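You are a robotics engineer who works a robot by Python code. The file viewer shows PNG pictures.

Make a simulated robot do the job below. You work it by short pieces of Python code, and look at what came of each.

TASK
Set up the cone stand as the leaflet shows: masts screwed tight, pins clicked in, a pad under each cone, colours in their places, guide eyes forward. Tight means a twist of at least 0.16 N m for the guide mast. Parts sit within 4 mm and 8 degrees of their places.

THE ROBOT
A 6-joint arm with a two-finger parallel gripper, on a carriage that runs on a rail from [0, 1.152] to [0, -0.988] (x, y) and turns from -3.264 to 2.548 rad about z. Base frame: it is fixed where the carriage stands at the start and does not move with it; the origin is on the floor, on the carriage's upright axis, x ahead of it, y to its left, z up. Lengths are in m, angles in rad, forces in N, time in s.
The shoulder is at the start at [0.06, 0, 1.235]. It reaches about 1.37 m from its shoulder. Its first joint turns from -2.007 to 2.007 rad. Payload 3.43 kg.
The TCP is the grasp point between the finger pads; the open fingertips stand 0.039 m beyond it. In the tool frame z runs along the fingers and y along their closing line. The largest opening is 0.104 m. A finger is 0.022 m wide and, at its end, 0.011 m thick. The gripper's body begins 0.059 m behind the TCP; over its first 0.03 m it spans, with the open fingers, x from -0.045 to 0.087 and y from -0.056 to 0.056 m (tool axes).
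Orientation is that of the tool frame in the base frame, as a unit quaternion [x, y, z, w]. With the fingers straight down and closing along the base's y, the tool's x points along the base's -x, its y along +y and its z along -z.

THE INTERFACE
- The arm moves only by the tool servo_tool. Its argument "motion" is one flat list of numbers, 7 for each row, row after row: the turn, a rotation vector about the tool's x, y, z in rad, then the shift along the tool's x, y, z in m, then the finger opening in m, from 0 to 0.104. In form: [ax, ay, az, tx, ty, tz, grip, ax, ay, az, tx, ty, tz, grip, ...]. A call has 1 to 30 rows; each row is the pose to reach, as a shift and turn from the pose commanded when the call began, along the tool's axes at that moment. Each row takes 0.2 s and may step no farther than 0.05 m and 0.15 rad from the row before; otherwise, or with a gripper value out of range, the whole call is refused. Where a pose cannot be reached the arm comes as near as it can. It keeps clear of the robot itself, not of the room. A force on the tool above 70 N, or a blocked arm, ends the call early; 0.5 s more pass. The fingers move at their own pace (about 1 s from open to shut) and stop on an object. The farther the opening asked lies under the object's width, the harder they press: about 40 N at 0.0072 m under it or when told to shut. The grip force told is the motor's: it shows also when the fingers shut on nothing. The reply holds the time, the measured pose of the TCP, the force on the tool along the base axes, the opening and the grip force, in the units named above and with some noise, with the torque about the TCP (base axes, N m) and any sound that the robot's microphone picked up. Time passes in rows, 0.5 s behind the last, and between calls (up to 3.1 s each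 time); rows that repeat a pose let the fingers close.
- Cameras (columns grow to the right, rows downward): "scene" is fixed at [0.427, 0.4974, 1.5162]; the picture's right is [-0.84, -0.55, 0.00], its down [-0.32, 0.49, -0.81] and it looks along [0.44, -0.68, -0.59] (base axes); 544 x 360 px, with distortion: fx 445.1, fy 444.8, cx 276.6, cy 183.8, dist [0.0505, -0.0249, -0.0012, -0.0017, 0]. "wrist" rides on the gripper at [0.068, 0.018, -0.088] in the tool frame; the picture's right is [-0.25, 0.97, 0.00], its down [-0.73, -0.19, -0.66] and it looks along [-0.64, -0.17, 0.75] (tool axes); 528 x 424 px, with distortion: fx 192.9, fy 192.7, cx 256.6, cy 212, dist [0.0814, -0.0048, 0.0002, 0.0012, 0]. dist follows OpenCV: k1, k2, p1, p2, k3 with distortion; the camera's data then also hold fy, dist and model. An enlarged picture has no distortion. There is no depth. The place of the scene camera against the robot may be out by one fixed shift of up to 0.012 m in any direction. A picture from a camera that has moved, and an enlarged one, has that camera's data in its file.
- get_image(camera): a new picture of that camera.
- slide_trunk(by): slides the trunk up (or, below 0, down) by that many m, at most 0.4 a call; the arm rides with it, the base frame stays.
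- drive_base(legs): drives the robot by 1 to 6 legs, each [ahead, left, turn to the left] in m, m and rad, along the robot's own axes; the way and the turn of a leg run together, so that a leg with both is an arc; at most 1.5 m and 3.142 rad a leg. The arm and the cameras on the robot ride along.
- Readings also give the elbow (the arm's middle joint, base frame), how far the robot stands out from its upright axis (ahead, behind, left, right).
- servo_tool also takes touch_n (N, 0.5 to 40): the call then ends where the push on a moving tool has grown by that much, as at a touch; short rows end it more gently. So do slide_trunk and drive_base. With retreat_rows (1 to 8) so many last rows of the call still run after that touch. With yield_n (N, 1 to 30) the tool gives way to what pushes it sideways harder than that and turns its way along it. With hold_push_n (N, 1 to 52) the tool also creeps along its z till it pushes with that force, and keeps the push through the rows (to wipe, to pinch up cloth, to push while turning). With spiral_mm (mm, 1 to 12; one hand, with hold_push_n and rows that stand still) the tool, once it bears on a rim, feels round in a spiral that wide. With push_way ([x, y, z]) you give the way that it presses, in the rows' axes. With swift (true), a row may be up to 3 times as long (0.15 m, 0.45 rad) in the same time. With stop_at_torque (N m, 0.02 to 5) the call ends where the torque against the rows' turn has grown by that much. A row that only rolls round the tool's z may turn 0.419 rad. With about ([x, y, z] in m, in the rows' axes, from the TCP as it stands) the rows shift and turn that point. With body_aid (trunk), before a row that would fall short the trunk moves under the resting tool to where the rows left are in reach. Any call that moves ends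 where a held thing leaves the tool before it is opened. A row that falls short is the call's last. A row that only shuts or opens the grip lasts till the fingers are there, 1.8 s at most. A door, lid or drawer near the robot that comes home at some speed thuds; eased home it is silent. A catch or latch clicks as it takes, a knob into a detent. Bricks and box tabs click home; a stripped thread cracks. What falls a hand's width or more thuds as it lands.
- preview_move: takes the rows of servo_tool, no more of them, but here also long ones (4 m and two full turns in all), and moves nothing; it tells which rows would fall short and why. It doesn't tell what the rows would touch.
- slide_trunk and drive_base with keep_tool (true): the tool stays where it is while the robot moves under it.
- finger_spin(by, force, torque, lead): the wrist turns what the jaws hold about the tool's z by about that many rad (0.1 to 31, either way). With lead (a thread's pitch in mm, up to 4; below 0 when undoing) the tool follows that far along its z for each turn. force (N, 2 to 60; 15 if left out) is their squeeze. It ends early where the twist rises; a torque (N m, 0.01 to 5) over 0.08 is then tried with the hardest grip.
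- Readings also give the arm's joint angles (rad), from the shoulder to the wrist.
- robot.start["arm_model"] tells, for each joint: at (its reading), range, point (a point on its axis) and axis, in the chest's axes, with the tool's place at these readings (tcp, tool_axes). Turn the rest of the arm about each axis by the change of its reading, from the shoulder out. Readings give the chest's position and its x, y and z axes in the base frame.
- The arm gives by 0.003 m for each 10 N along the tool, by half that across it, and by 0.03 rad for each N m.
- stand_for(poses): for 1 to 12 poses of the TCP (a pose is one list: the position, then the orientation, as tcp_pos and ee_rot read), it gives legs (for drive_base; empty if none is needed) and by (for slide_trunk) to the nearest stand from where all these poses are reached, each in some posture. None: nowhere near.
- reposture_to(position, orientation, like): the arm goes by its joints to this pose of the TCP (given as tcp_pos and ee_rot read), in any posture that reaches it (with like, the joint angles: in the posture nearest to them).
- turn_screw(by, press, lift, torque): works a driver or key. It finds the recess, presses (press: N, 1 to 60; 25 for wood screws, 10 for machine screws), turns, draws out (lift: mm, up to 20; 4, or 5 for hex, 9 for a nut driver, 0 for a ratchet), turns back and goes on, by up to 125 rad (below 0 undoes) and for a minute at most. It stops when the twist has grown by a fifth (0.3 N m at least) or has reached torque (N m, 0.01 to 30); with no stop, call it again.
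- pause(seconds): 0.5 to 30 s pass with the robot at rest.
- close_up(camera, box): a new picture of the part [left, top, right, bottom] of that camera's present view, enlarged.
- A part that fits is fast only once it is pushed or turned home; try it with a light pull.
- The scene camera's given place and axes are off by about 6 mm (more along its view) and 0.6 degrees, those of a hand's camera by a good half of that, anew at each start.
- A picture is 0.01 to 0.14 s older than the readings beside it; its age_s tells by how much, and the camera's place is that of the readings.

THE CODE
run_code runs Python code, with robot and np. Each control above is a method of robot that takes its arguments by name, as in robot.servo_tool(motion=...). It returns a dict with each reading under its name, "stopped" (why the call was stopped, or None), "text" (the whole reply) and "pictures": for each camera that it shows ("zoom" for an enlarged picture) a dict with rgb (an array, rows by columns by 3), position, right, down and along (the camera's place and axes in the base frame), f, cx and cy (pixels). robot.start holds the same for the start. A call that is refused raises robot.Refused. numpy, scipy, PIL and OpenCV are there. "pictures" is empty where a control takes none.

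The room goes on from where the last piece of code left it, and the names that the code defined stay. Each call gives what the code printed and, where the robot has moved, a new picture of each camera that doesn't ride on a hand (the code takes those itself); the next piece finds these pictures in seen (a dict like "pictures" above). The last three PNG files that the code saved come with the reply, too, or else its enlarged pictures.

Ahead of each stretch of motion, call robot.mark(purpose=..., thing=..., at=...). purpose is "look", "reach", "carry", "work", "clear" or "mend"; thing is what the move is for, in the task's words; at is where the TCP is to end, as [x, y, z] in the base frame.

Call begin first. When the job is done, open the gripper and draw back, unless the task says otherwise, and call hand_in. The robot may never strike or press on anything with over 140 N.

Request:
begin()

```text
The code runs in /workdir/runs/start0.
t: 0.0
tcp_pos: [0.5962, -0.2388, 1.1865]
ee_rot: [0.001, 1.0, 0.0, 0.0]
contact_force: [0.0, -0.4, 0.2]
wrist_torque: [-0.01, 0.0, 0.0]
width: 0.104
finger_force: 0.0
joint angles: [0.421, 0.511, 0.0, 2.26, 0.0, 0.37, -0.421]
elbow: [0.4047, -0.1524, 1.8161]
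trunk travel left (down, up): [-0.85, 0.14]
robot x, y, heading: [0.0017, -0.0007, -0.005]
stands out: [0.667, 0.247, 1.382, 1.218]
chest position: [0.0, 0.0004, 1.2341]
chest axes: [[1.0, 0.0, 0.0], [0.0, 1.0, 0.0], [0.0, 0.0, 1.0]]
at 0 s; pictures: scene
```

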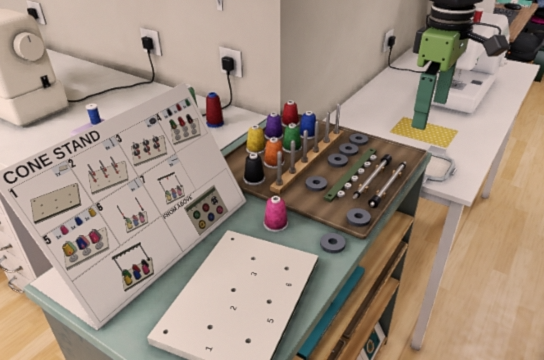

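```python
import numpy as np, cv2
from PIL import Image
print(robot.start.keys())
print(robot.start['arm_model'])
print({k:(v if k!='rgb' else v.shape) for k,v in robot.start['pictures']['scene'].items()})
def save(p,name): Image.fromarray(p['rgb']).save(name)
r=robot.close_up(camera='scene',box=[0,80,250,330]); print(r['text']); print({k:(v if k!='rgb' else v.shape) for k,v in r['pictures']['zoom'].items()})
save(r['pictures']['zoom'],'a.png')
r=robot.close_up(camera='scene',box=[220,80,440,260]); save(r['pictures']['zoom'],'b.png')
r=robot.get_image(camera='wrist'); save(r['pictures']['wrist'],'c.png')
print({k:(v if k!='rgb' else v.shape) for k,v in r['pictures']['wrist'].items()})
```

```text
dict_keys(['stopped', 'text', 't', 'tcp_pos', 'ee_rot', 'contact_force', 'wrist_torque', 'width', 'finger_force', 'joint angles', 'elbow', 'trunk travel left (down, up)', 'robot x, y, heading', 'stands out', 'chest position', 'chest axes', 'pictures', 'arm_model'])
{'at': [0.4208, 0.51156, 0.0, 2.25933, -0.00017, 0.37053, -0.4208], 'range': [[-1.95477, 1.95477], [-0.31416, 2.70526], [0.0, 0.0], [0.03491, 2.56563], [-2.86234, 2.86234], [-2.00713, 2.00713], [-3.00197, 3.00197]], 'point': [[0.06, 0.0, -0.1], [0.06, 0.0, 0.0], [0.1525, -0.0414, 0.1805], [0.4052, -0.1545, 0.579], [0.4934, -0.194, 0.4586], [0.5968, -0.2403, 0.167], [0.5968, -0.2403, 0.097]], 'axis': [[0.0, 0.0, -1.0], [0.4085, 0.9127, 0.0], [0.0, 0.0, 0.0], [0.4085, 0.9127, 0.0], [0.3306, -0.148, -0.9321], [0.4084, 0.9128, 0.0], [0.0, -0.0001, -1.0]], 'slides': [False, False, False, False, False, False, False], 'tcp': [0.5968, -0.2403, -0.0475], 'tool_axes': [[-1.0, -0.0001, 0.0], [-0.0001, 1.0, -0.0001], [0.0, -0.0001, -1.0]]}
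{'position': array([0.427 , 0.4974, 1.5162]), 'right': array([-0.836 , -0.5488,  0.    ]), 'down': array([-0.3229,  0.4919, -0.8085]), 'along': array([ 0.4437, -0.6759, -0.5884]), 'f': 445.1, 'cx': 276.6, 'cy': 183.8, 'fy': 444.8, 'dist': array([ 0.0505, -0.0249, -0.0012, -0.0017,  0.    ]), 'model': 'radial', 'age_s': 0.052, 'rgb': (360, 544, 3)}
1.44 times; it has an f, cx and cy of its own
{'position': array([0.427 , 0.4974, 1.5162]), 'right': array([-0.836 , -0.5488,  0.    ]), 'down': array([-0.3229,  0.4919, -0.8085]), 'along': array([ 0.4437, -0.6759, -0.5884]), 'f': 640.4, 'cx': 399.7, 'cy': 148.8, 'age_s': 0.052, 'rgb': (358, 544, 3)}
{'position': array([ 0.5264, -0.2236,  1.2758]), 'right': array([2.530e-01, 9.675e-01, 3.000e-04]), 'down': array([ 0.7294, -0.1909,  0.6569]), 'along': array([ 0.6355, -0.1659, -0.754 ]), 'f': 192.9, 'cx': 256.6, 'cy': 212.0, 'fy': 192.7, 'dist': array([ 0.0814, -0.0048,  0.0002,  0.0012,  0.    ]), 'model': 'radial', 'age_s': 0.045, 'rgb': (424, 528, 3)}
at 0 s; pictures: a.png, b.png, c.png
```

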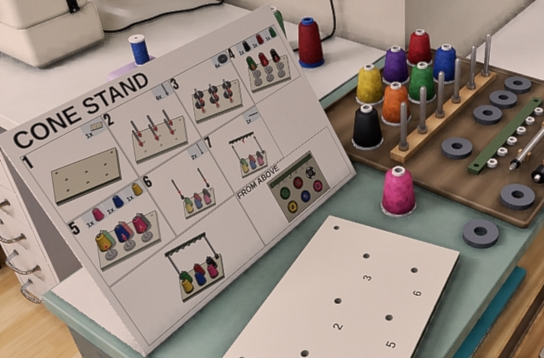

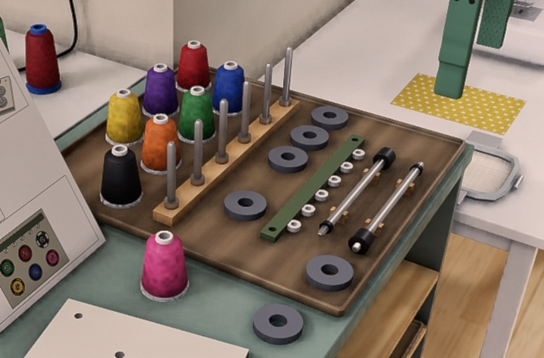

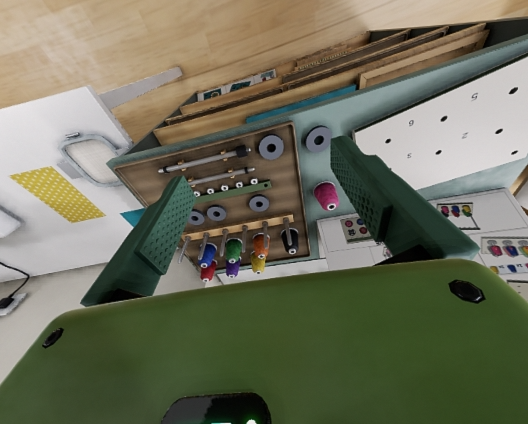

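```python
def zoom(cam,box,name,up=2):
    r=robot.close_up(camera=cam,box=box); p=r['pictures']['zoom']
    im=Image.fromarray(p['rgb'])
    if up!=1: im=im.resize((im.width*up,im.height*up),Image.LANCZOS)
    im.save(name); return p
zoom('scene',[5,150,145,240],'a.png')
zoom('scene',[115,85,225,175],'b.png')
zoom('scene',[150,165,245,245],'c.png')
```

```text
at 0 s; pictures: a.png, b.png, c.png
```

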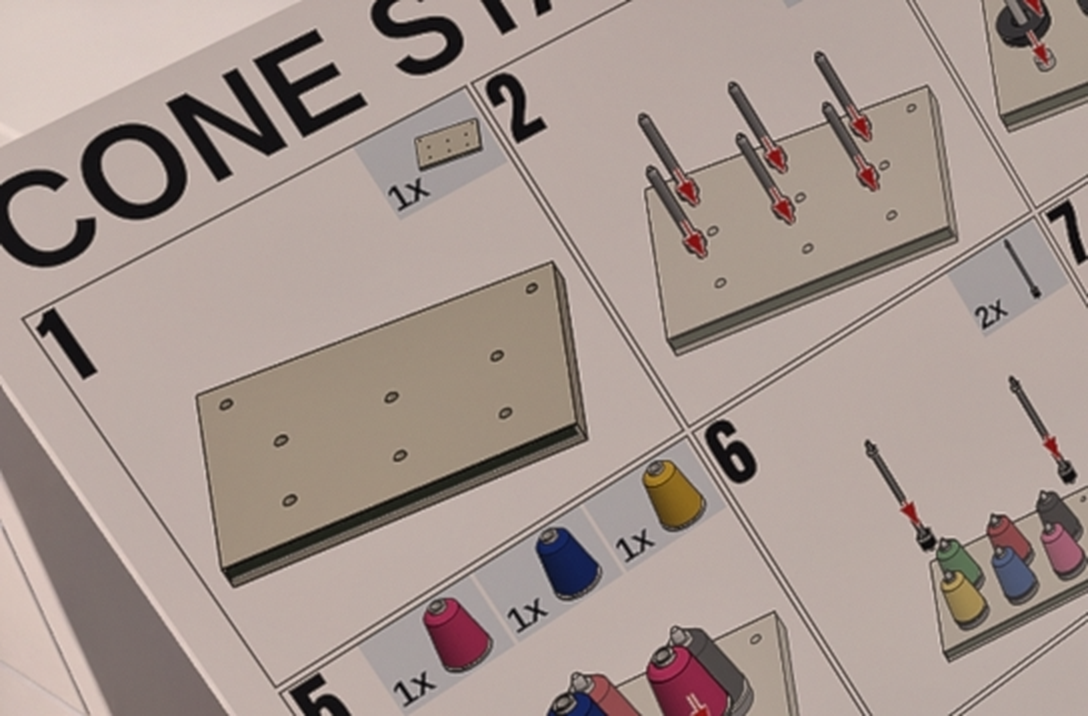

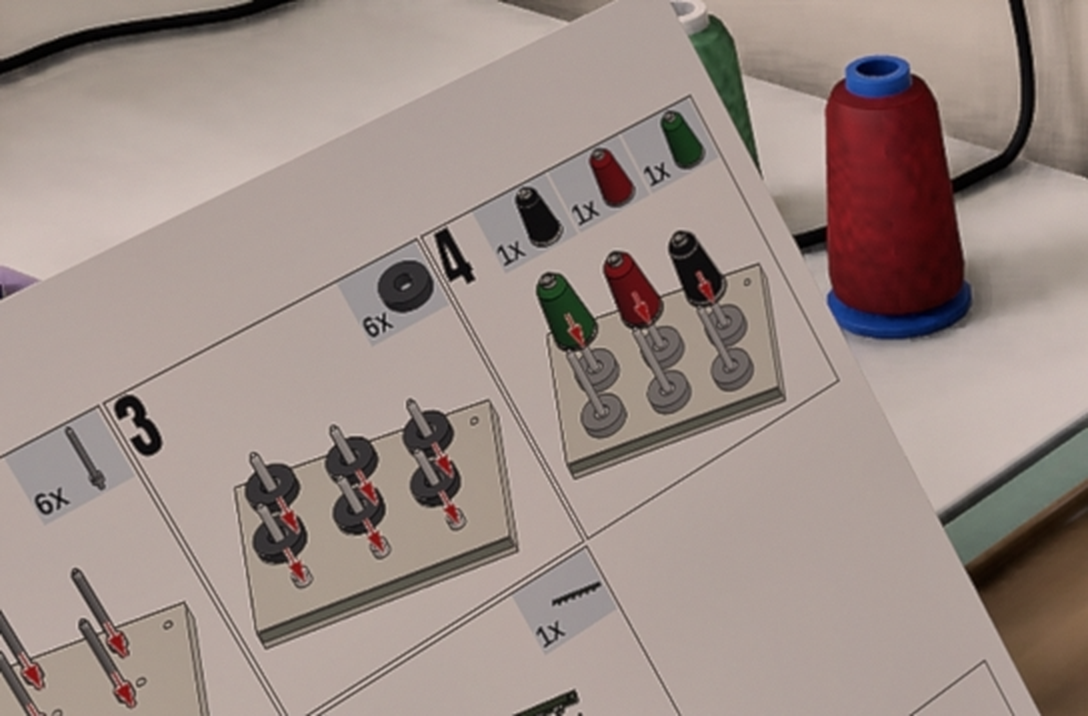

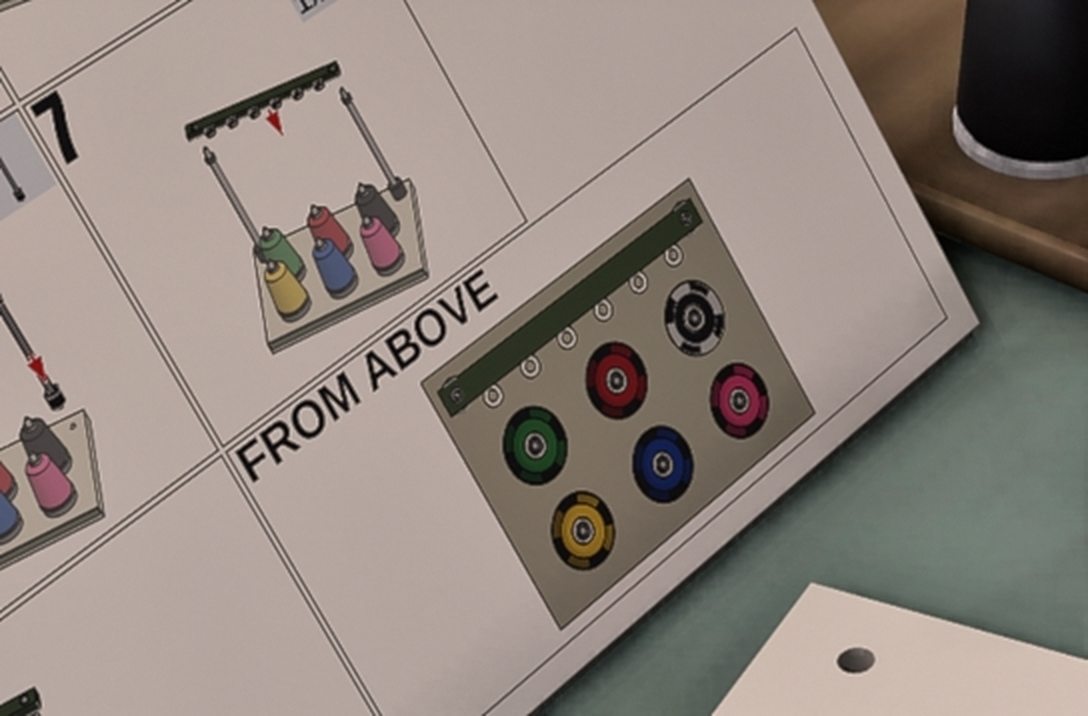

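```python
zoom('scene',[35,200,185,300],'a.png')
zoom('scene',[335,140,425,230],'b.png')
zoom('scene',[265,95,365,200],'c.png')
```

```text
at 0 s; pictures: a.png, b.png, c.png
```

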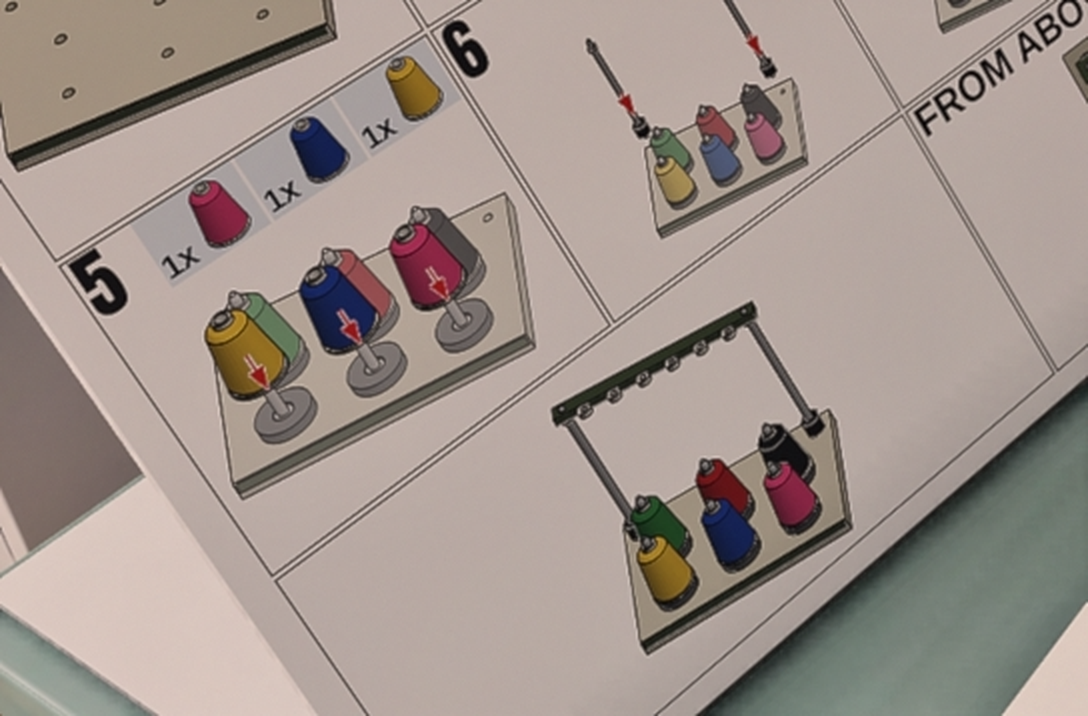

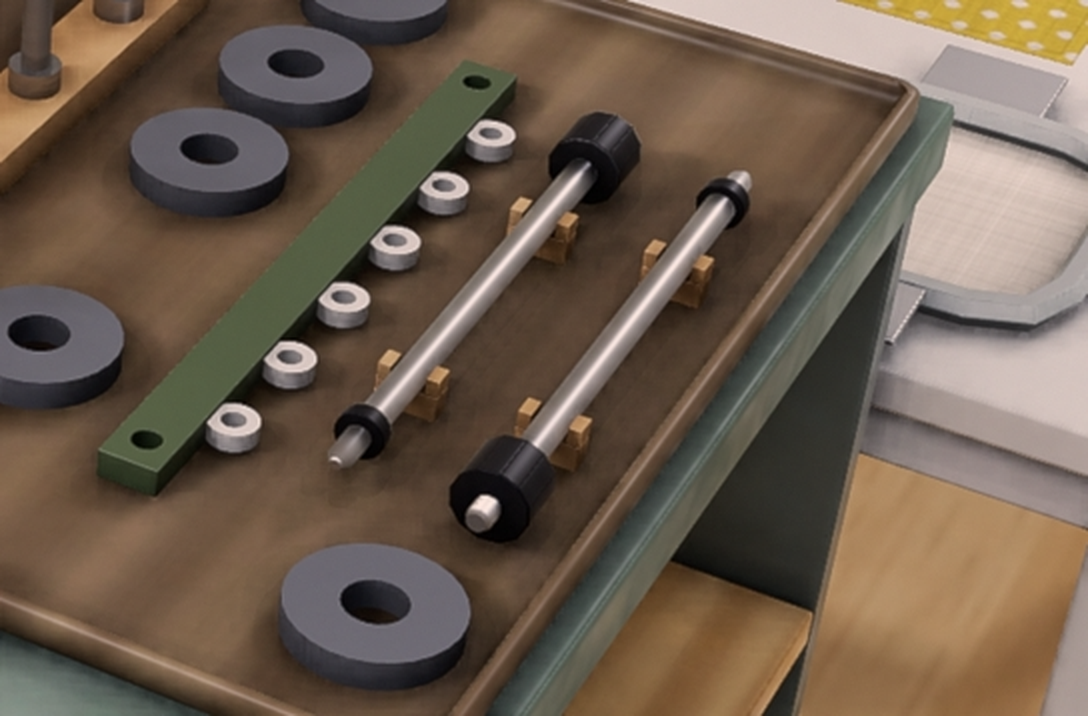

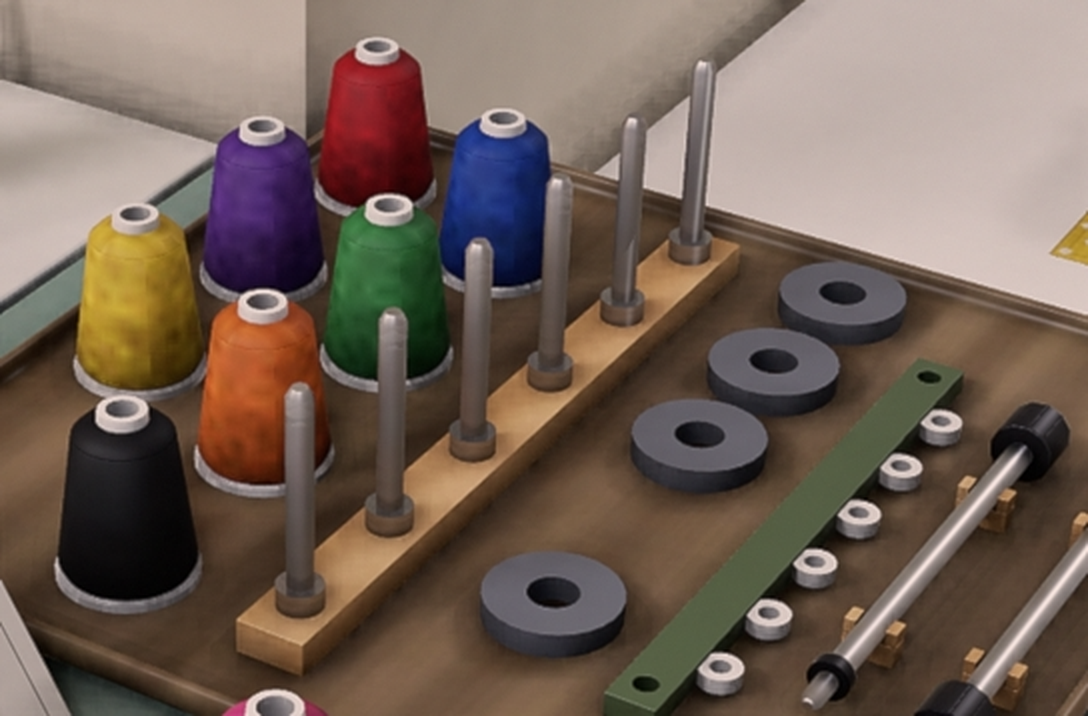

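```python
zoom('scene',[140,220,330,360],'a.png')
zoom('wrist',[150,110,350,290],'b.png')
zoom('wrist',[340,50,528,200],'c.png')
```

```text
at 0 s; pictures: a.png, b.png, c.png
```

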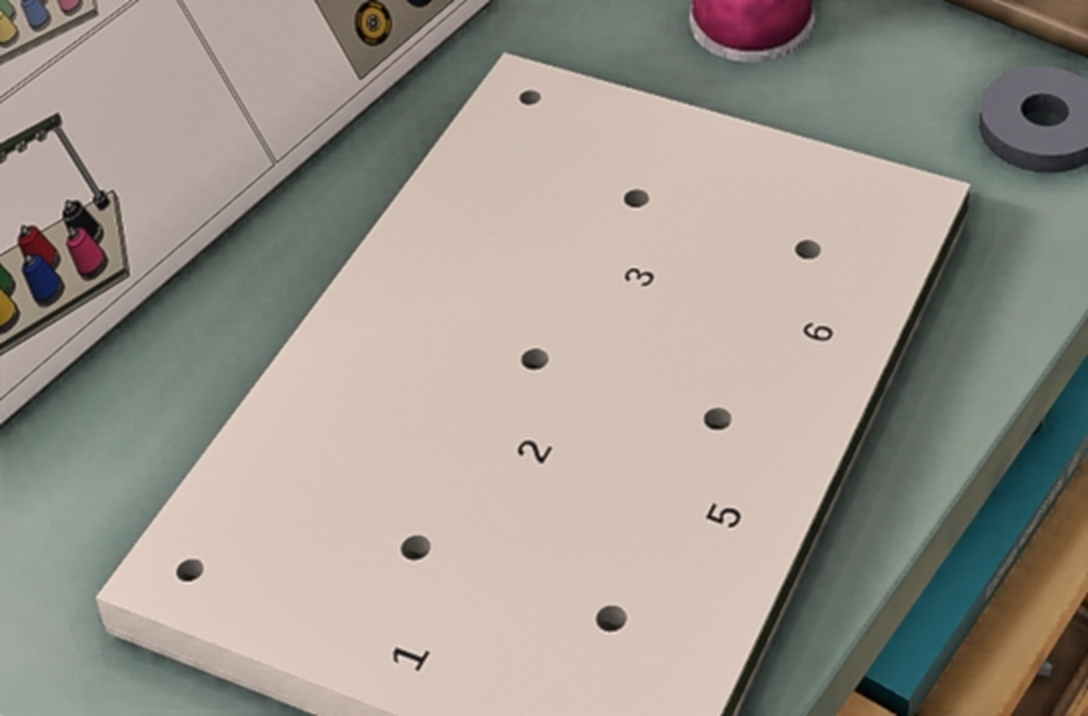

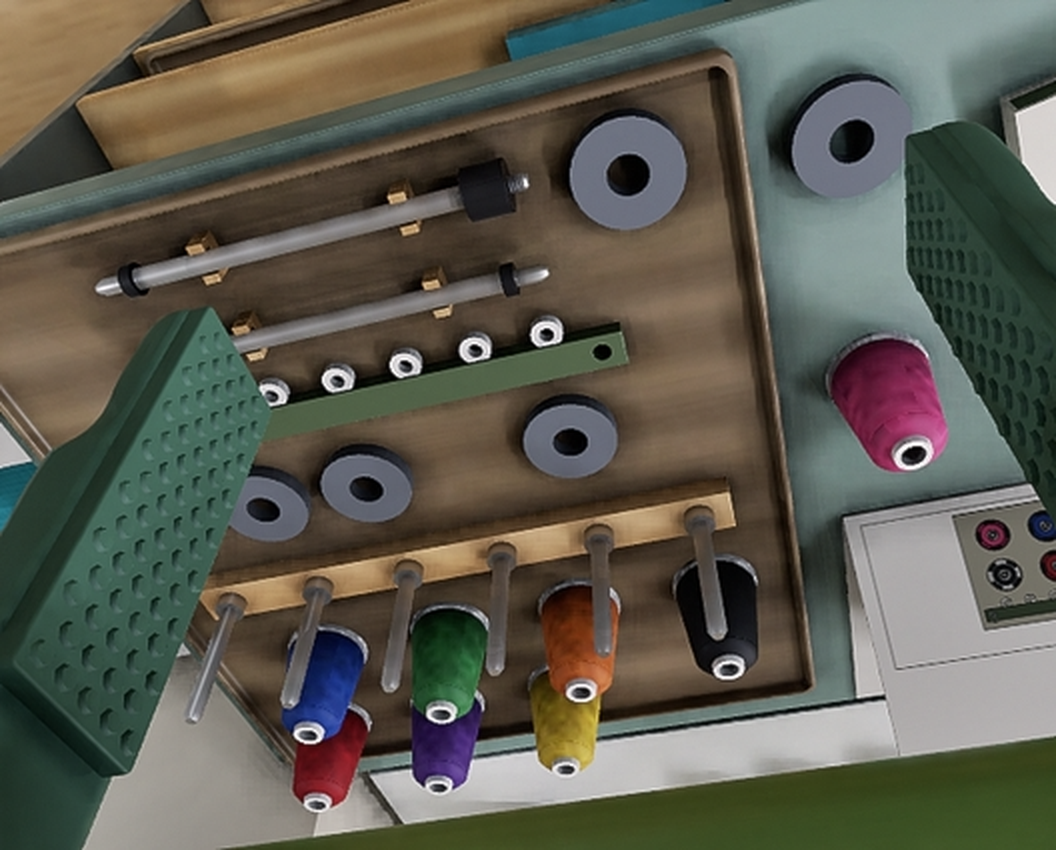

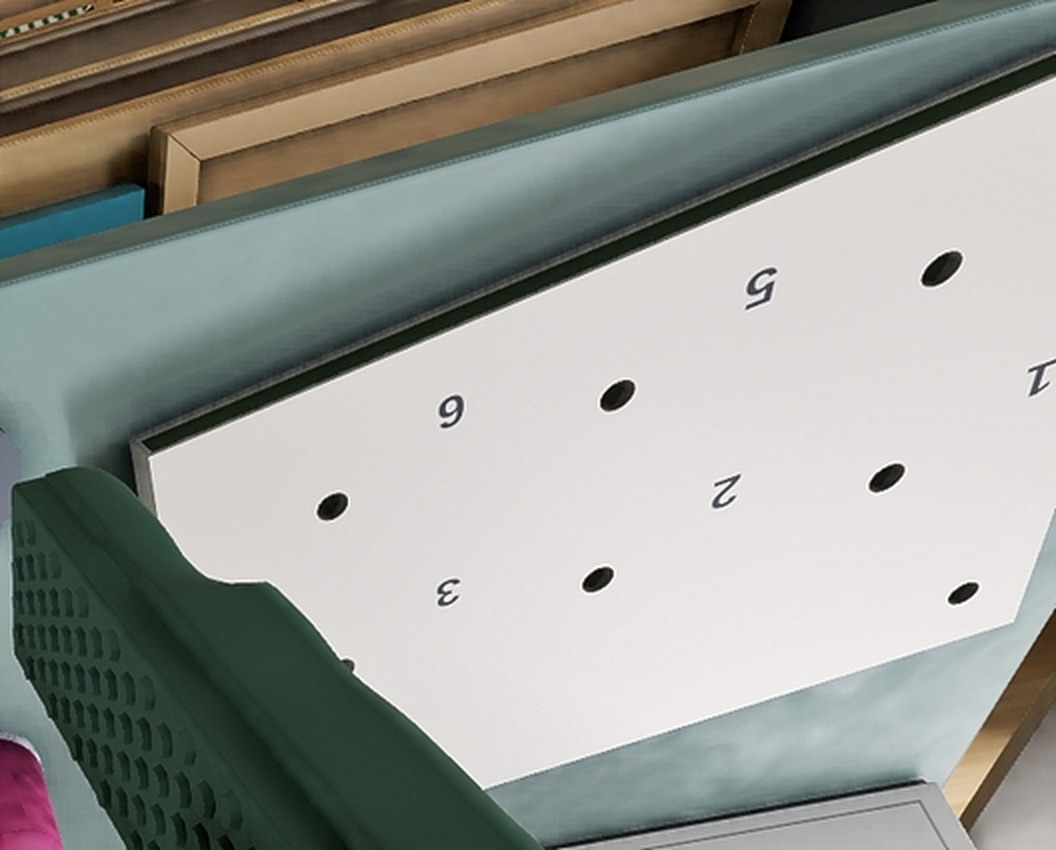

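```python
from scipy.spatial.transform import Rotation as Rot
from scipy.optimize import least_squares
P={}
P['s_plate']=zoom('scene',[140,220,330,360],'x.png')
P['s_mast']=zoom('scene',[335,140,425,230],'x.png')
P['s_cone']=zoom('scene',[265,95,365,200],'x.png')
P['w_tray']=zoom('wrist',[150,110,350,290],'x.png')
P['w_plate']=zoom('wrist',[340,50,528,200],'x.png')
import os; os.remove('x.png')
def ray(p,uv,up=2):
    u=(uv[0]+.5)/up-.5; v=(uv[1]+.5)/up-.5
    if 'dist' in p:
        K=np.array([[p['f'],0,p['cx']],[0,p['fy'],p['cy']],[0,0,1]])
        x,y=cv2.undistortPoints(np.array([[[u,v]]],float),K,np.array(p['dist']))[0,0]
    else:
        x=(u-p['cx'])/p['f']; y=(v-p['cy'])/p['f']
    d=p['along']+x*p['right']+y*p['down']
    return np.array(p['position']),d/np.linalg.norm(d)
def proj(p,X,up=2):
    d=np.array(X)-p['position']; z=d@p['along']; x=d@p['right']/z; y=d@p['down']/z
    if 'dist' in p:
        k1,k2,p1,p2,k3=p['dist']; r2=x*x+y*y; s=1+k1*r2+k2*r2*r2+k3*r2**3
        x,y=x*s+2*p1*x*y+p2*(r2+2*x*x), y*s+p1*(r2+2*y*y)+2*p2*x*y
        u,v=p['f']*x+p['cx'],p['fy']*y+p['cy']
    else: u,v=p['f']*x+p['cx'],p['f']*y+p['cy']
    return np.stack([(u+.5)*up-.5,(v+.5)*up-.5],-1)
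def onz(p,uv,z,up=2):
    o,d=ray(p,uv,up); return o+d*(z-o[2])/d[2]
def tri(*rays):
    A=np.zeros((3,3));b=np.zeros(3)
    for o,d in rays:
        M=np.eye(3)-np.outer(d,d);A+=M;b+=M@o
    X=np.linalg.solve(A,b)
    return X,[round(float(np.linalg.norm(np.cross(X-o,d)))*1000,1) for o,d in rays]
np.set_printoptions(precision=4,suppress=True,linewidth=150)
pairs={
'h1':('s_plate',(415,547),'w_plate',(886,477)),
'h2':('s_plate',(535,358),'w_plate',(597,579)),
'h4':('s_plate',(611,618),'w_plate',(941,268)),
'h5':('s_plate',(717,418),'w_plate',(617,395)),
'h6':('s_plate',(807,249),'w_plate',(332,506)),
'mL':('s_plate',(189,570),'w_plate',(963,593)),
'cornerFR':('s_plate',(970,185),'w_plate',(149,457)),
'cornerBL':('s_plate',(97,599),'w_plate',(1013,622)),
'padT':('s_plate',(1044,109),'w_tray',(852,141)),
'padA':('s_mast',(375,601),'w_tray',(628,174)),
'padB':('s_cone',(553,592),'w_tray',(570,441)),
'padC':('s_cone',(699,433),'w_tray',(366,488)),
'padD':('s_cone',(773,361),'w_tray',(263,509)),
'barhole':('s_mast',(147,439),'w_tray',(602,351)),
'eye1':('s_mast',(234,420),'w_tray',(546,332)),
'eye5':('s_mast',(443,186),'w_tray',(272,393)),
'black':('s_cone',(122,407),'w_tray',(729,667)),
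'orange':('s_cone',(262,299),'w_tray',(581,690)),
'green':('s_cone',(389,204),'w_tray',(441,712)),
'blue':('s_cone',(503,117),'w_tray',(309,733)),
'yellow':('s_cone',(135,213),'w_tray',(565,767)),
'purple':('s_cone',(262,125),'w_tray',(438,786)),
'red':('s_cone',(376,46),'w_tray',(317,803)),
'pin1':('s_cone',(298,386),'w_tray',(717,636)),
'pin2':('s_cone',(393,311),'w_tray',(602,652)),
'pin3':('s_cone',(479,241),'w_tray',(496,670)),
'pin4':('s_cone',(559,178),'w_tray',(389,688)),
'pin5':('s_cone',(634,119),'w_tray',(289,704)),
'pin6':('s_cone',(704,63),'w_tray',(192,719)),
'mastA_stud':('s_mast',(478,519),'w_tray',(528,182)),
'mastA_tip':('s_mast',(744,177),'w_tray',(96,289)),
'mastB_tip':('s_mast',(337,462),'w_tray',(549,273)),
}
T={}
for k,(a,ua,b,ub) in pairs.items():
    X,e=tri(ray(P[a],ua),ray(P[b],ub)); T[k]=X; print(k,X,e)
```

```text
h1 [0.7779 0.1692 0.8813] [2.0, 2.0]
h2 [0.7935 0.0849 0.8819] [2.0, 2.0]
h4 [0.7086 0.1557 0.8815] [2.2, 2.2]
h5 [0.7246 0.0717 0.8821] [2.1, 2.1]
h6 [ 0.7404 -0.0119  0.8823] [2.0, 2.0]
mL [0.8337 0.216  0.8811] [2.0, 2.0]
cornerFR [ 0.7061 -0.0742  0.8828] [2.6, 2.6]
cornerBL [0.8514 0.2398 0.8808] [2.5, 2.5]
padT [ 0.7062 -0.1384  0.8715] [2.2, 2.2]
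padA [ 0.693  -0.2361  0.8785] [2.2, 2.2]
padB [ 0.8336 -0.2977  0.878 ] [1.6, 1.6]
padC [ 0.8364 -0.4185  0.8795] [1.3, 1.3]
padD [ 0.8361 -0.4826  0.8796] [1.5, 1.5]
barhole [ 0.7805 -0.2677  0.8783] [1.9, 1.9]
eye1 [ 0.7641 -0.2927  0.8761] [1.6, 1.6]
eye5 [ 0.7628 -0.4414  0.878 ] [1.4, 1.4]
black [ 0.978  -0.2382  0.9367] [0.4, 0.4]
orange [ 0.9776 -0.3278  0.9371] [0.1, 0.1]
green [ 0.9766 -0.4167  0.9375] [0.4, 0.4]
blue [ 0.9752 -0.5044  0.9387] [0.4, 0.4]
yellow [ 1.0581 -0.3584  0.9359] [0.6, 0.6]
purple [ 1.0571 -0.4473  0.9368] [0.7, 0.7]
red [ 1.0568 -0.5362  0.9368] [0.7, 0.7]
pin1 [ 0.9044 -0.239   0.9709] [1.1, 1.1]
pin2 [ 0.9032 -0.2989  0.9706] [0.6, 0.6]
pin3 [ 0.9016 -0.356   0.9723] [0.5, 0.5]
pin4 [ 0.9023 -0.4167  0.9714] [1.1, 1.1]
pin5 [ 0.9013 -0.4749  0.9718] [1.2, 1.2]
pin6 [ 0.9005 -0.5335  0.972 ] [1.1, 1.1]
mastA_stud [ 0.6822 -0.2789  0.8843] [2.9, 2.9]
mastA_tip [ 0.6815 -0.4919  0.8837] [2.5, 2.5]
mastB_tip [ 0.7271 -0.2814  0.8844] [2.9, 2.9]
at 0 s; pictures: 016_zoom.png, 017_zoom.png, 018_zoom.png
```

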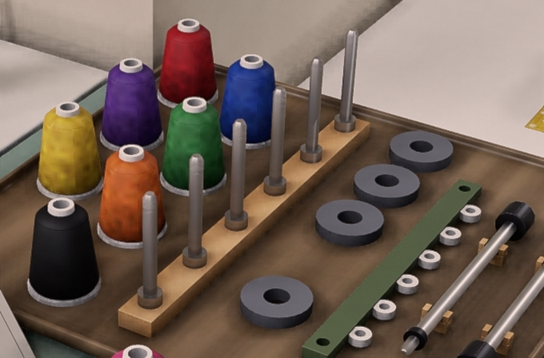

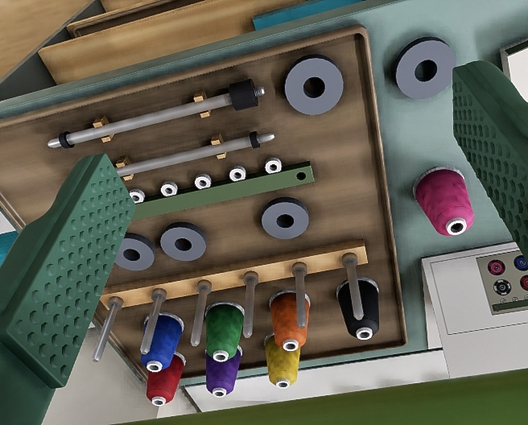

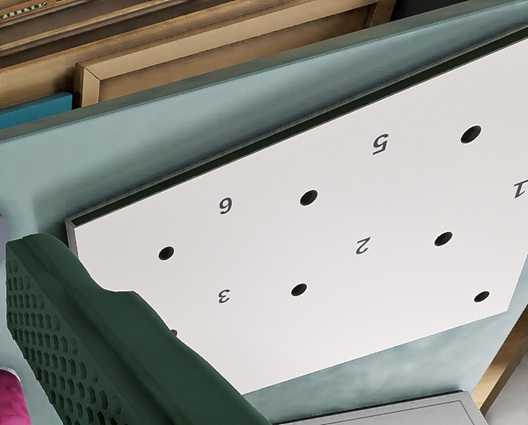

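```python
for i in range(4):
    r=robot.get_image(camera='wrist'); print(r.keys(), r['text'], r['pictures']['wrist']['position'], r['pictures']['wrist']['along'])
P['s_pin']=zoom('scene',[250,135,340,195],'a.png')
P['w_mast']=zoom('wrist',[160,130,260,200],'b.png')
P['s_pink']=zoom('scene',[255,190,355,260],'c.png')
```

```text
dict_keys(['stopped', 'text', 'taken', 'pictures']) taken [ 0.5264 -0.2236  1.2758] [ 0.6355 -0.1659 -0.754 ]
dict_keys(['stopped', 'text', 'taken', 'pictures']) taken [ 0.5264 -0.2236  1.2758] [ 0.6355 -0.1659 -0.754 ]
dict_keys(['stopped', 'text', 'taken', 'pictures']) taken [ 0.5264 -0.2236  1.2758] [ 0.6355 -0.1659 -0.754 ]
dict_keys(['stopped', 'text', 'taken', 'pictures']) taken [ 0.5264 -0.2236  1.2758] [ 0.6355 -0.1659 -0.754 ]
at 0 s; pictures: a.png, b.png, c.png
```

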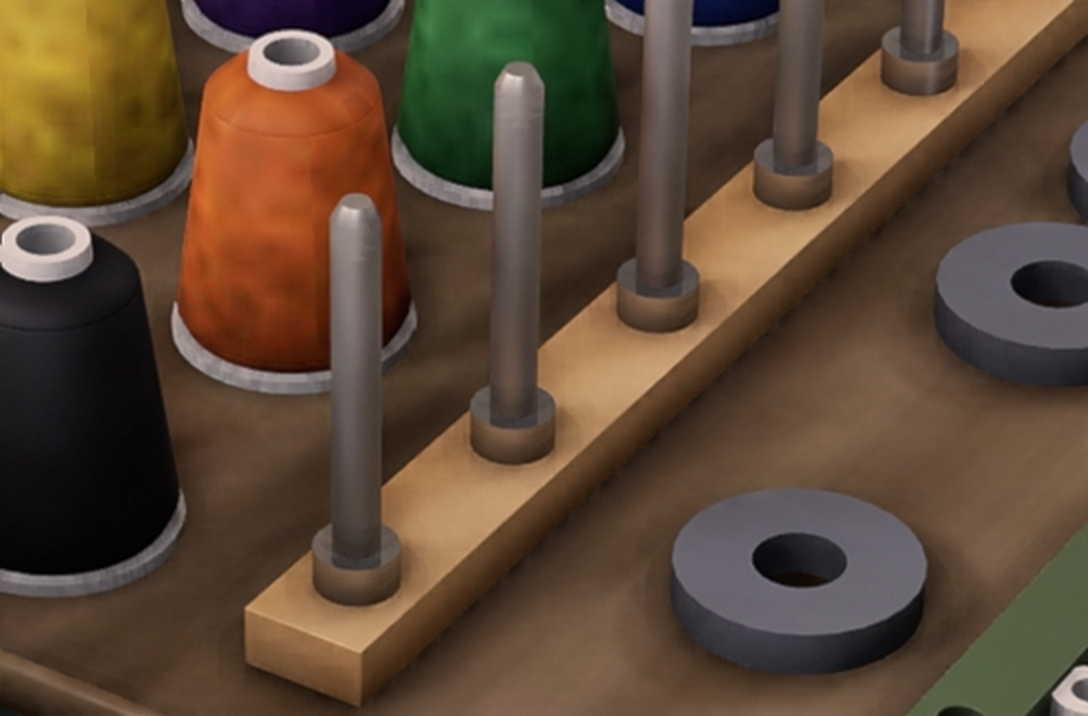

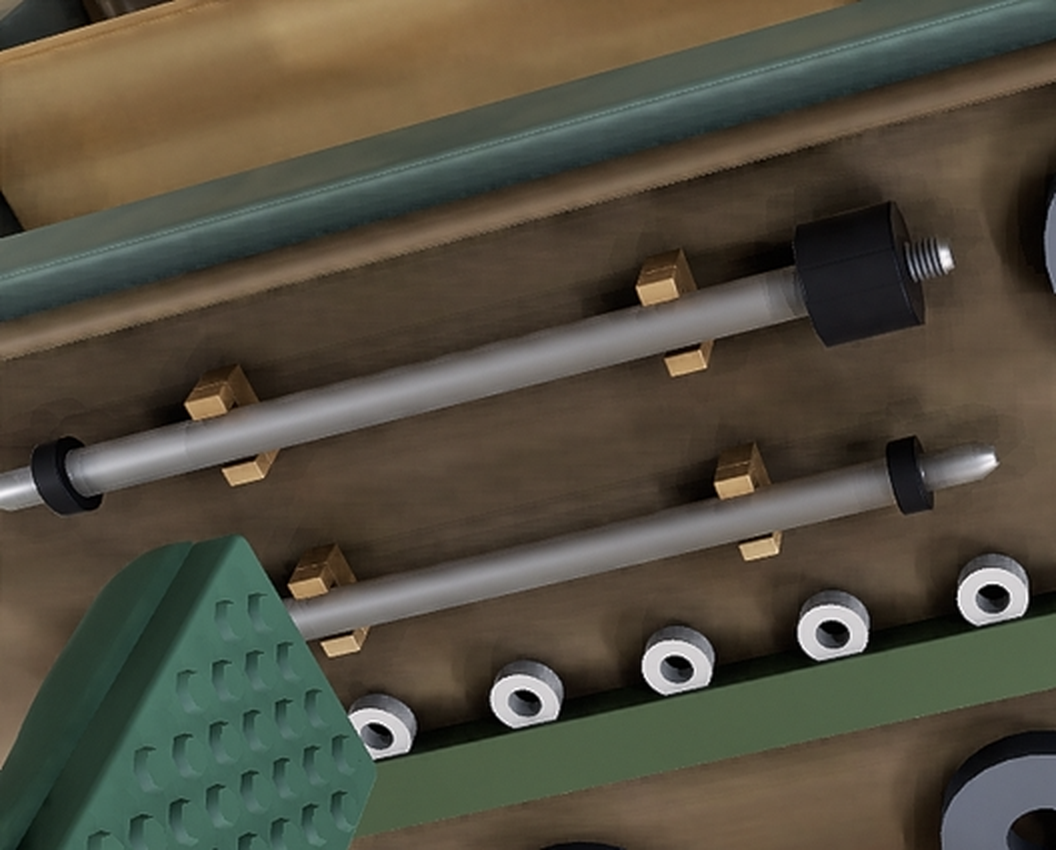

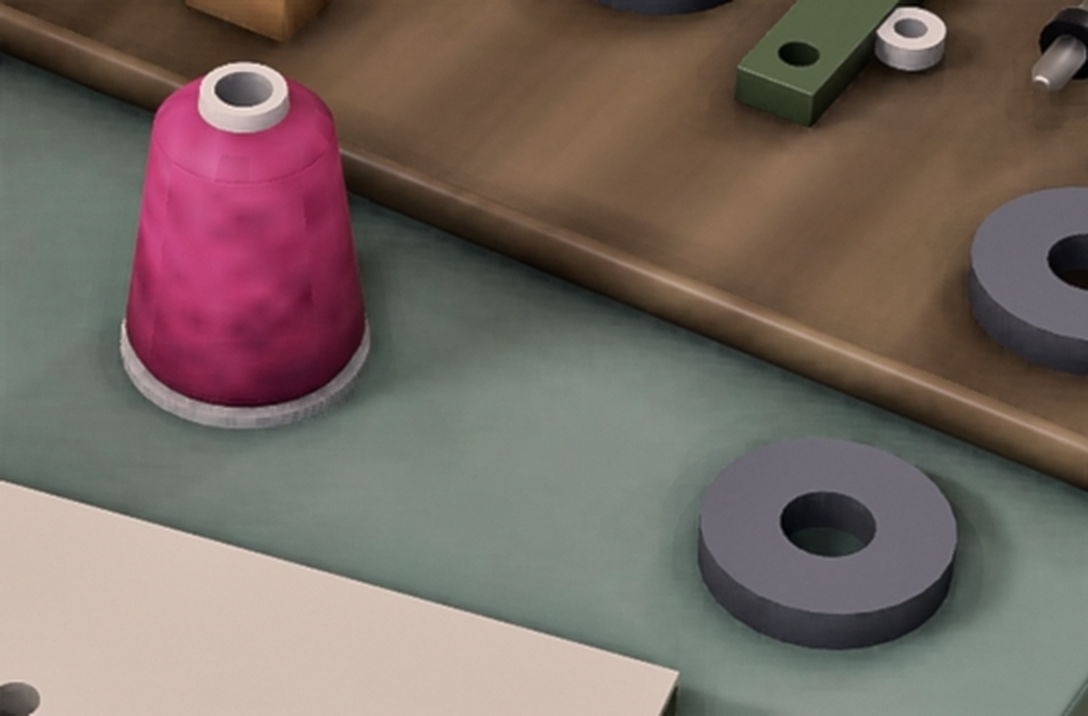

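```python
def size(p,X,px,up=2): return px/up*((np.array(X)-p['position'])@p['along'])/p['f']
p=P['s_pin']
print('pin d',size(p,T['pin1'],50),'collar',size(p,[.904,-.239,.89],88),'pad',size(p,T['padB'],254),'padhole',size(p,T['padB'],94))
def zat(p,uv,xy):
    o,d=ray(p,uv); t=((np.array(xy)-o[:2])@d[:2])/(d[:2]@d[:2]); return o+t*d
print('pin top',zat(p,(355,202),T['pin1'][:2]),'collar top',zat(p,(357,548),T['pin1'][:2]),'collar bot',zat(p,(357,581),T['pin1'][:2]))
print('pad top front',onz(p,(799,634),.878), 'bottom', zat(p,(799,673),onz(p,(799,634),.878)[:2]))
p=P['s_pink']; X,e=tri(ray(p,(244,88)),ray(P['w_tray'],(912,453))); T['pink']=X; print('pink',X,e)
print('flange',size(p,[X[0],X[1],.862],249),'body low',size(p,[X[0],X[1],.864],238),'shoulder',size(p,[X[0],X[1],.92],185),'tube',size(p,X,91),'bore',size(p,X,57))
print('flange top c',zat(p,(245,340),X[:2]),'shoulder',zat(p,(244,128),X[:2]))
p=P['w_mast']
for n,uv in dict(studend=(950,256),knobend=(908,262),knobtop=(808,285),collarin=(80,472),collarout=(50,478),Btip=(998,459),Bcol1=(922,473),Bcol2=(897,478),crA1=(675,322),crA2=(228,432)).items(): print(n,onz(p,uv,.884))
print('rod',size(p,[.682,-.38,.884],52),'knob',size(p,[.682,-.3,.884],124),'stud',size(p,[.682,-.28,.884],38))
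# leaflet
ps=robot.start['pictures']['scene']
for uv in [(246,201),(97,329)]: print(onz(ps,uv,.86,1))
P['s_hand']=zoom('scene',[390,0,520,140],'a.png')
P['s_leaf']=zoom('scene',[0,60,260,360],'b.png')
P['w_leaf']=zoom('wrist',[300,160,528,320],'c.png')
```

```text
pin d 0.009686579110875015 collar 0.017833521814011207 pad 0.05221531834476199 padhole 0.01932377922995129
pin top [ 0.9036 -0.2395  0.969 ] collar top [ 0.903  -0.2399  0.8864] collar bot [ 0.903  -0.2399  0.8781]
pad top front [ 0.8188 -0.2737  0.878 ] bottom [ 0.8184 -0.2739  0.8682]
pink [ 0.8423 -0.1305  0.9303] [1.1, 1.1]
flange 0.05425205864820028 body low 0.051793966044074644 shoulder 0.038923329366903375 tube 0.0190246345617527 bore 0.011916529340878064
flange top c [ 0.8417 -0.131   0.8595] shoulder [ 0.8418 -0.1309  0.9185]
studend [ 0.6854 -0.2792  0.884 ]
knobend [ 0.6845 -0.2875  0.884 ]
knobtop [ 0.684 -0.308  0.884]
collarin [ 0.6844 -0.4694  0.884 ]
collarout [ 0.684  -0.4763  0.884 ]
Btip [ 0.7304 -0.2815  0.884 ]
Bcol1 [ 0.7295 -0.2979  0.884 ]
Bcol2 [ 0.7293 -0.3033  0.884 ]
crA1 [ 0.6847 -0.3362  0.884 ]
crA2 [ 0.6839 -0.4347  0.884 ]
rod 0.010541670776652197 knob 0.024343943193439466 stud 0.007399418658948385
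[ 0.9445 -0.1583  0.86  ]
[0.9464 0.2668 0.86  ]
at 0 s; pictures: a.png, b.png, c.png
```

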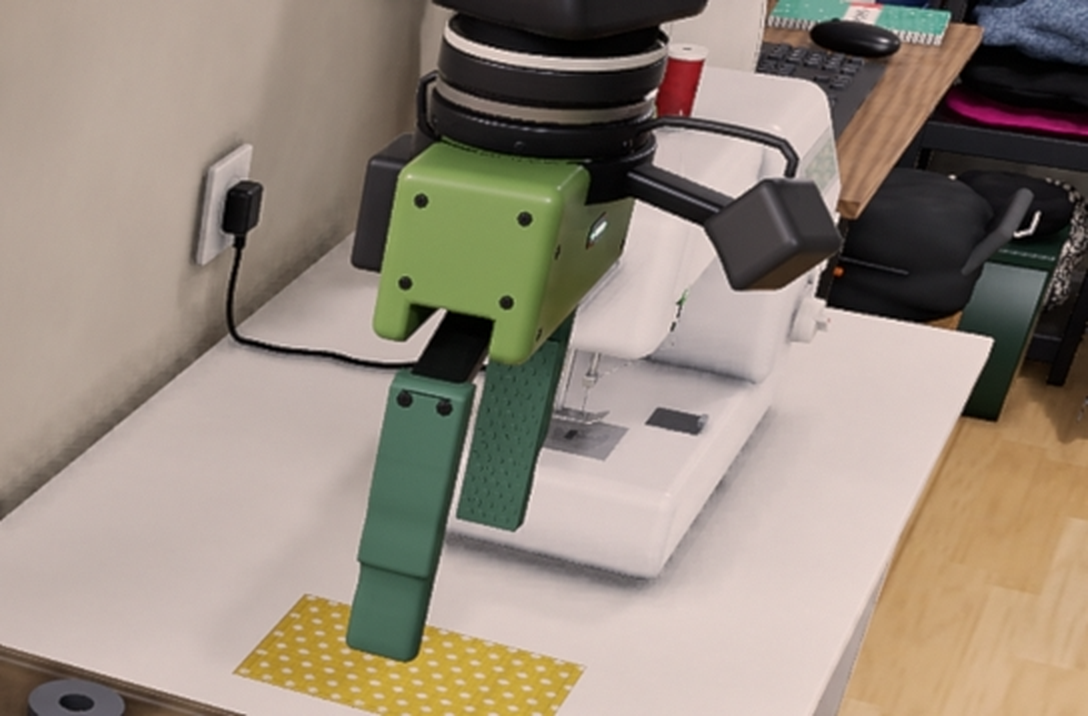

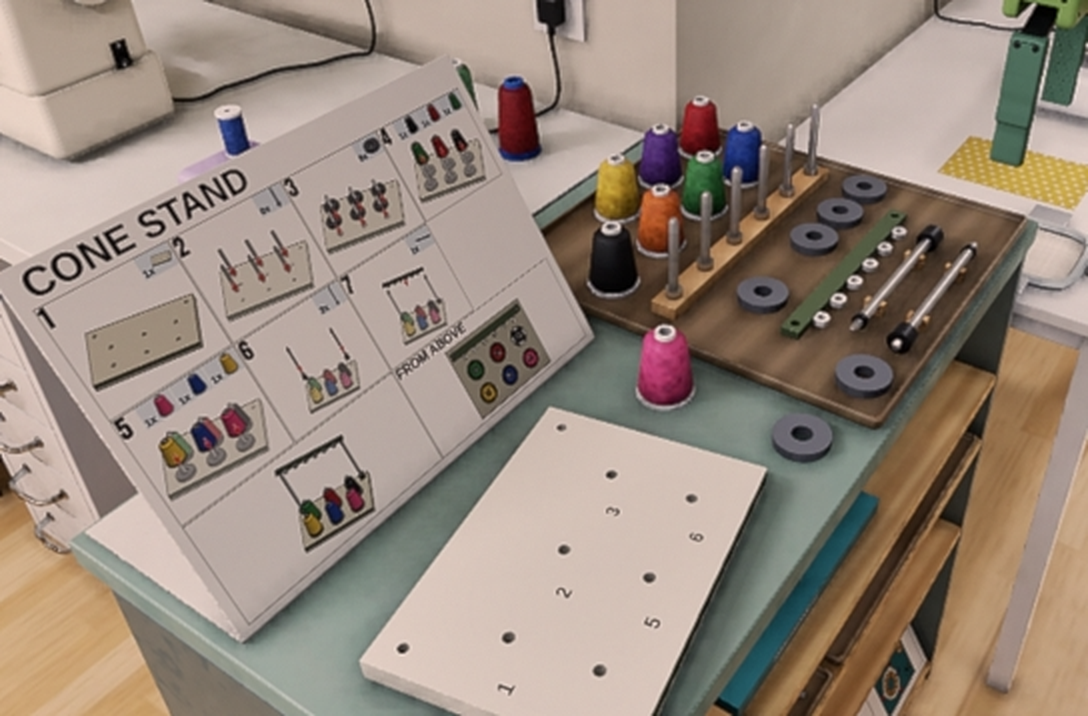

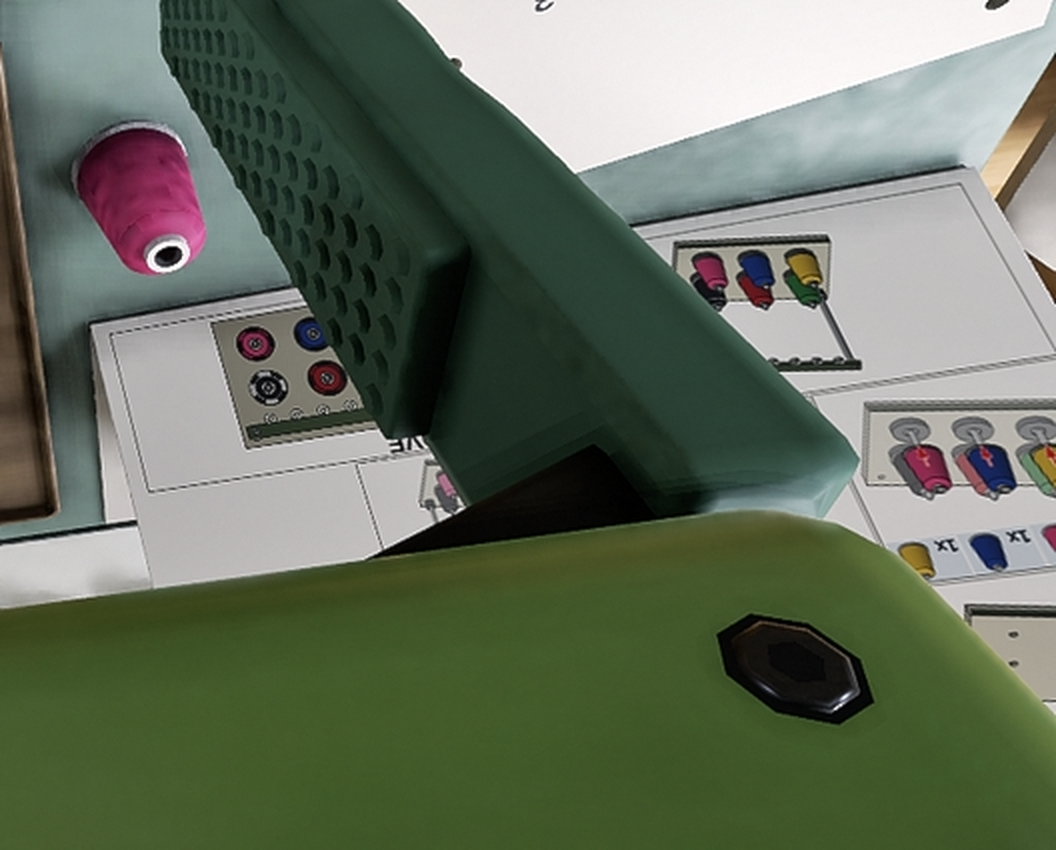

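```python
from PIL import ImageDraw
S=dict(r=robot.start)
def pose(r=None):
    r=r or S['r']; return np.array(r['tcp_pos']),Rot.from_quat(r['ee_rot'])
def draw(p,pts,name,up=2,col=(255,0,0),lines=None):
    im=Image.fromarray(p['rgb']); im=im.resize((im.width*up,im.height*up),Image.LANCZOS); d=ImageDraw.Draw(im)
    for X in pts:
        u,v=proj(p,X,up); d.line([u-6,v,u+6,v],fill=col); d.line([u,v-6,u,v+6],fill=col)
    for L in (lines or []):
        q=proj(p,np.array(L),up); d.line([tuple(a) for a in q],fill=(0,255,255))
    im.save(name)
t,R=pose()
w=robot.get_image(camera='wrist')['pictures']['wrist']; P['w0']=w
print(R.inv().apply(w['position']-t),R.inv().apply(w['right']),R.inv().apply(w['down']),R.inv().apply(w['along']))
def fl(t,R,wd): return [[t+R.apply([x,s*wd/2,z]) for x,z in [(.011,-.03),(.011,.039),(-.011,.039),(-.011,-.03)]] for s in (1,-1)]
P['fL']=zoom('wrist',[120,160,220,260],'a.png'); draw(P['fL'],[],'a.png',lines=fl(t,R,.104))
P['fR']=zoom('wrist',[310,120,410,220],'b.png'); draw(P['fR'],[],'b.png',lines=fl(t,R,.104))
draw(P['s_hand'],[],'c.png',lines=fl(t,R,.104)+fl(t,R,.126))
```

```text
[ 0.0698  0.0151 -0.0893] [-0.2511  0.968  -0.0003] [-0.7298 -0.1894 -0.6569] [-0.6358 -0.1646  0.754 ]
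at 0 s; pictures: a.png, b.png, c.png
```

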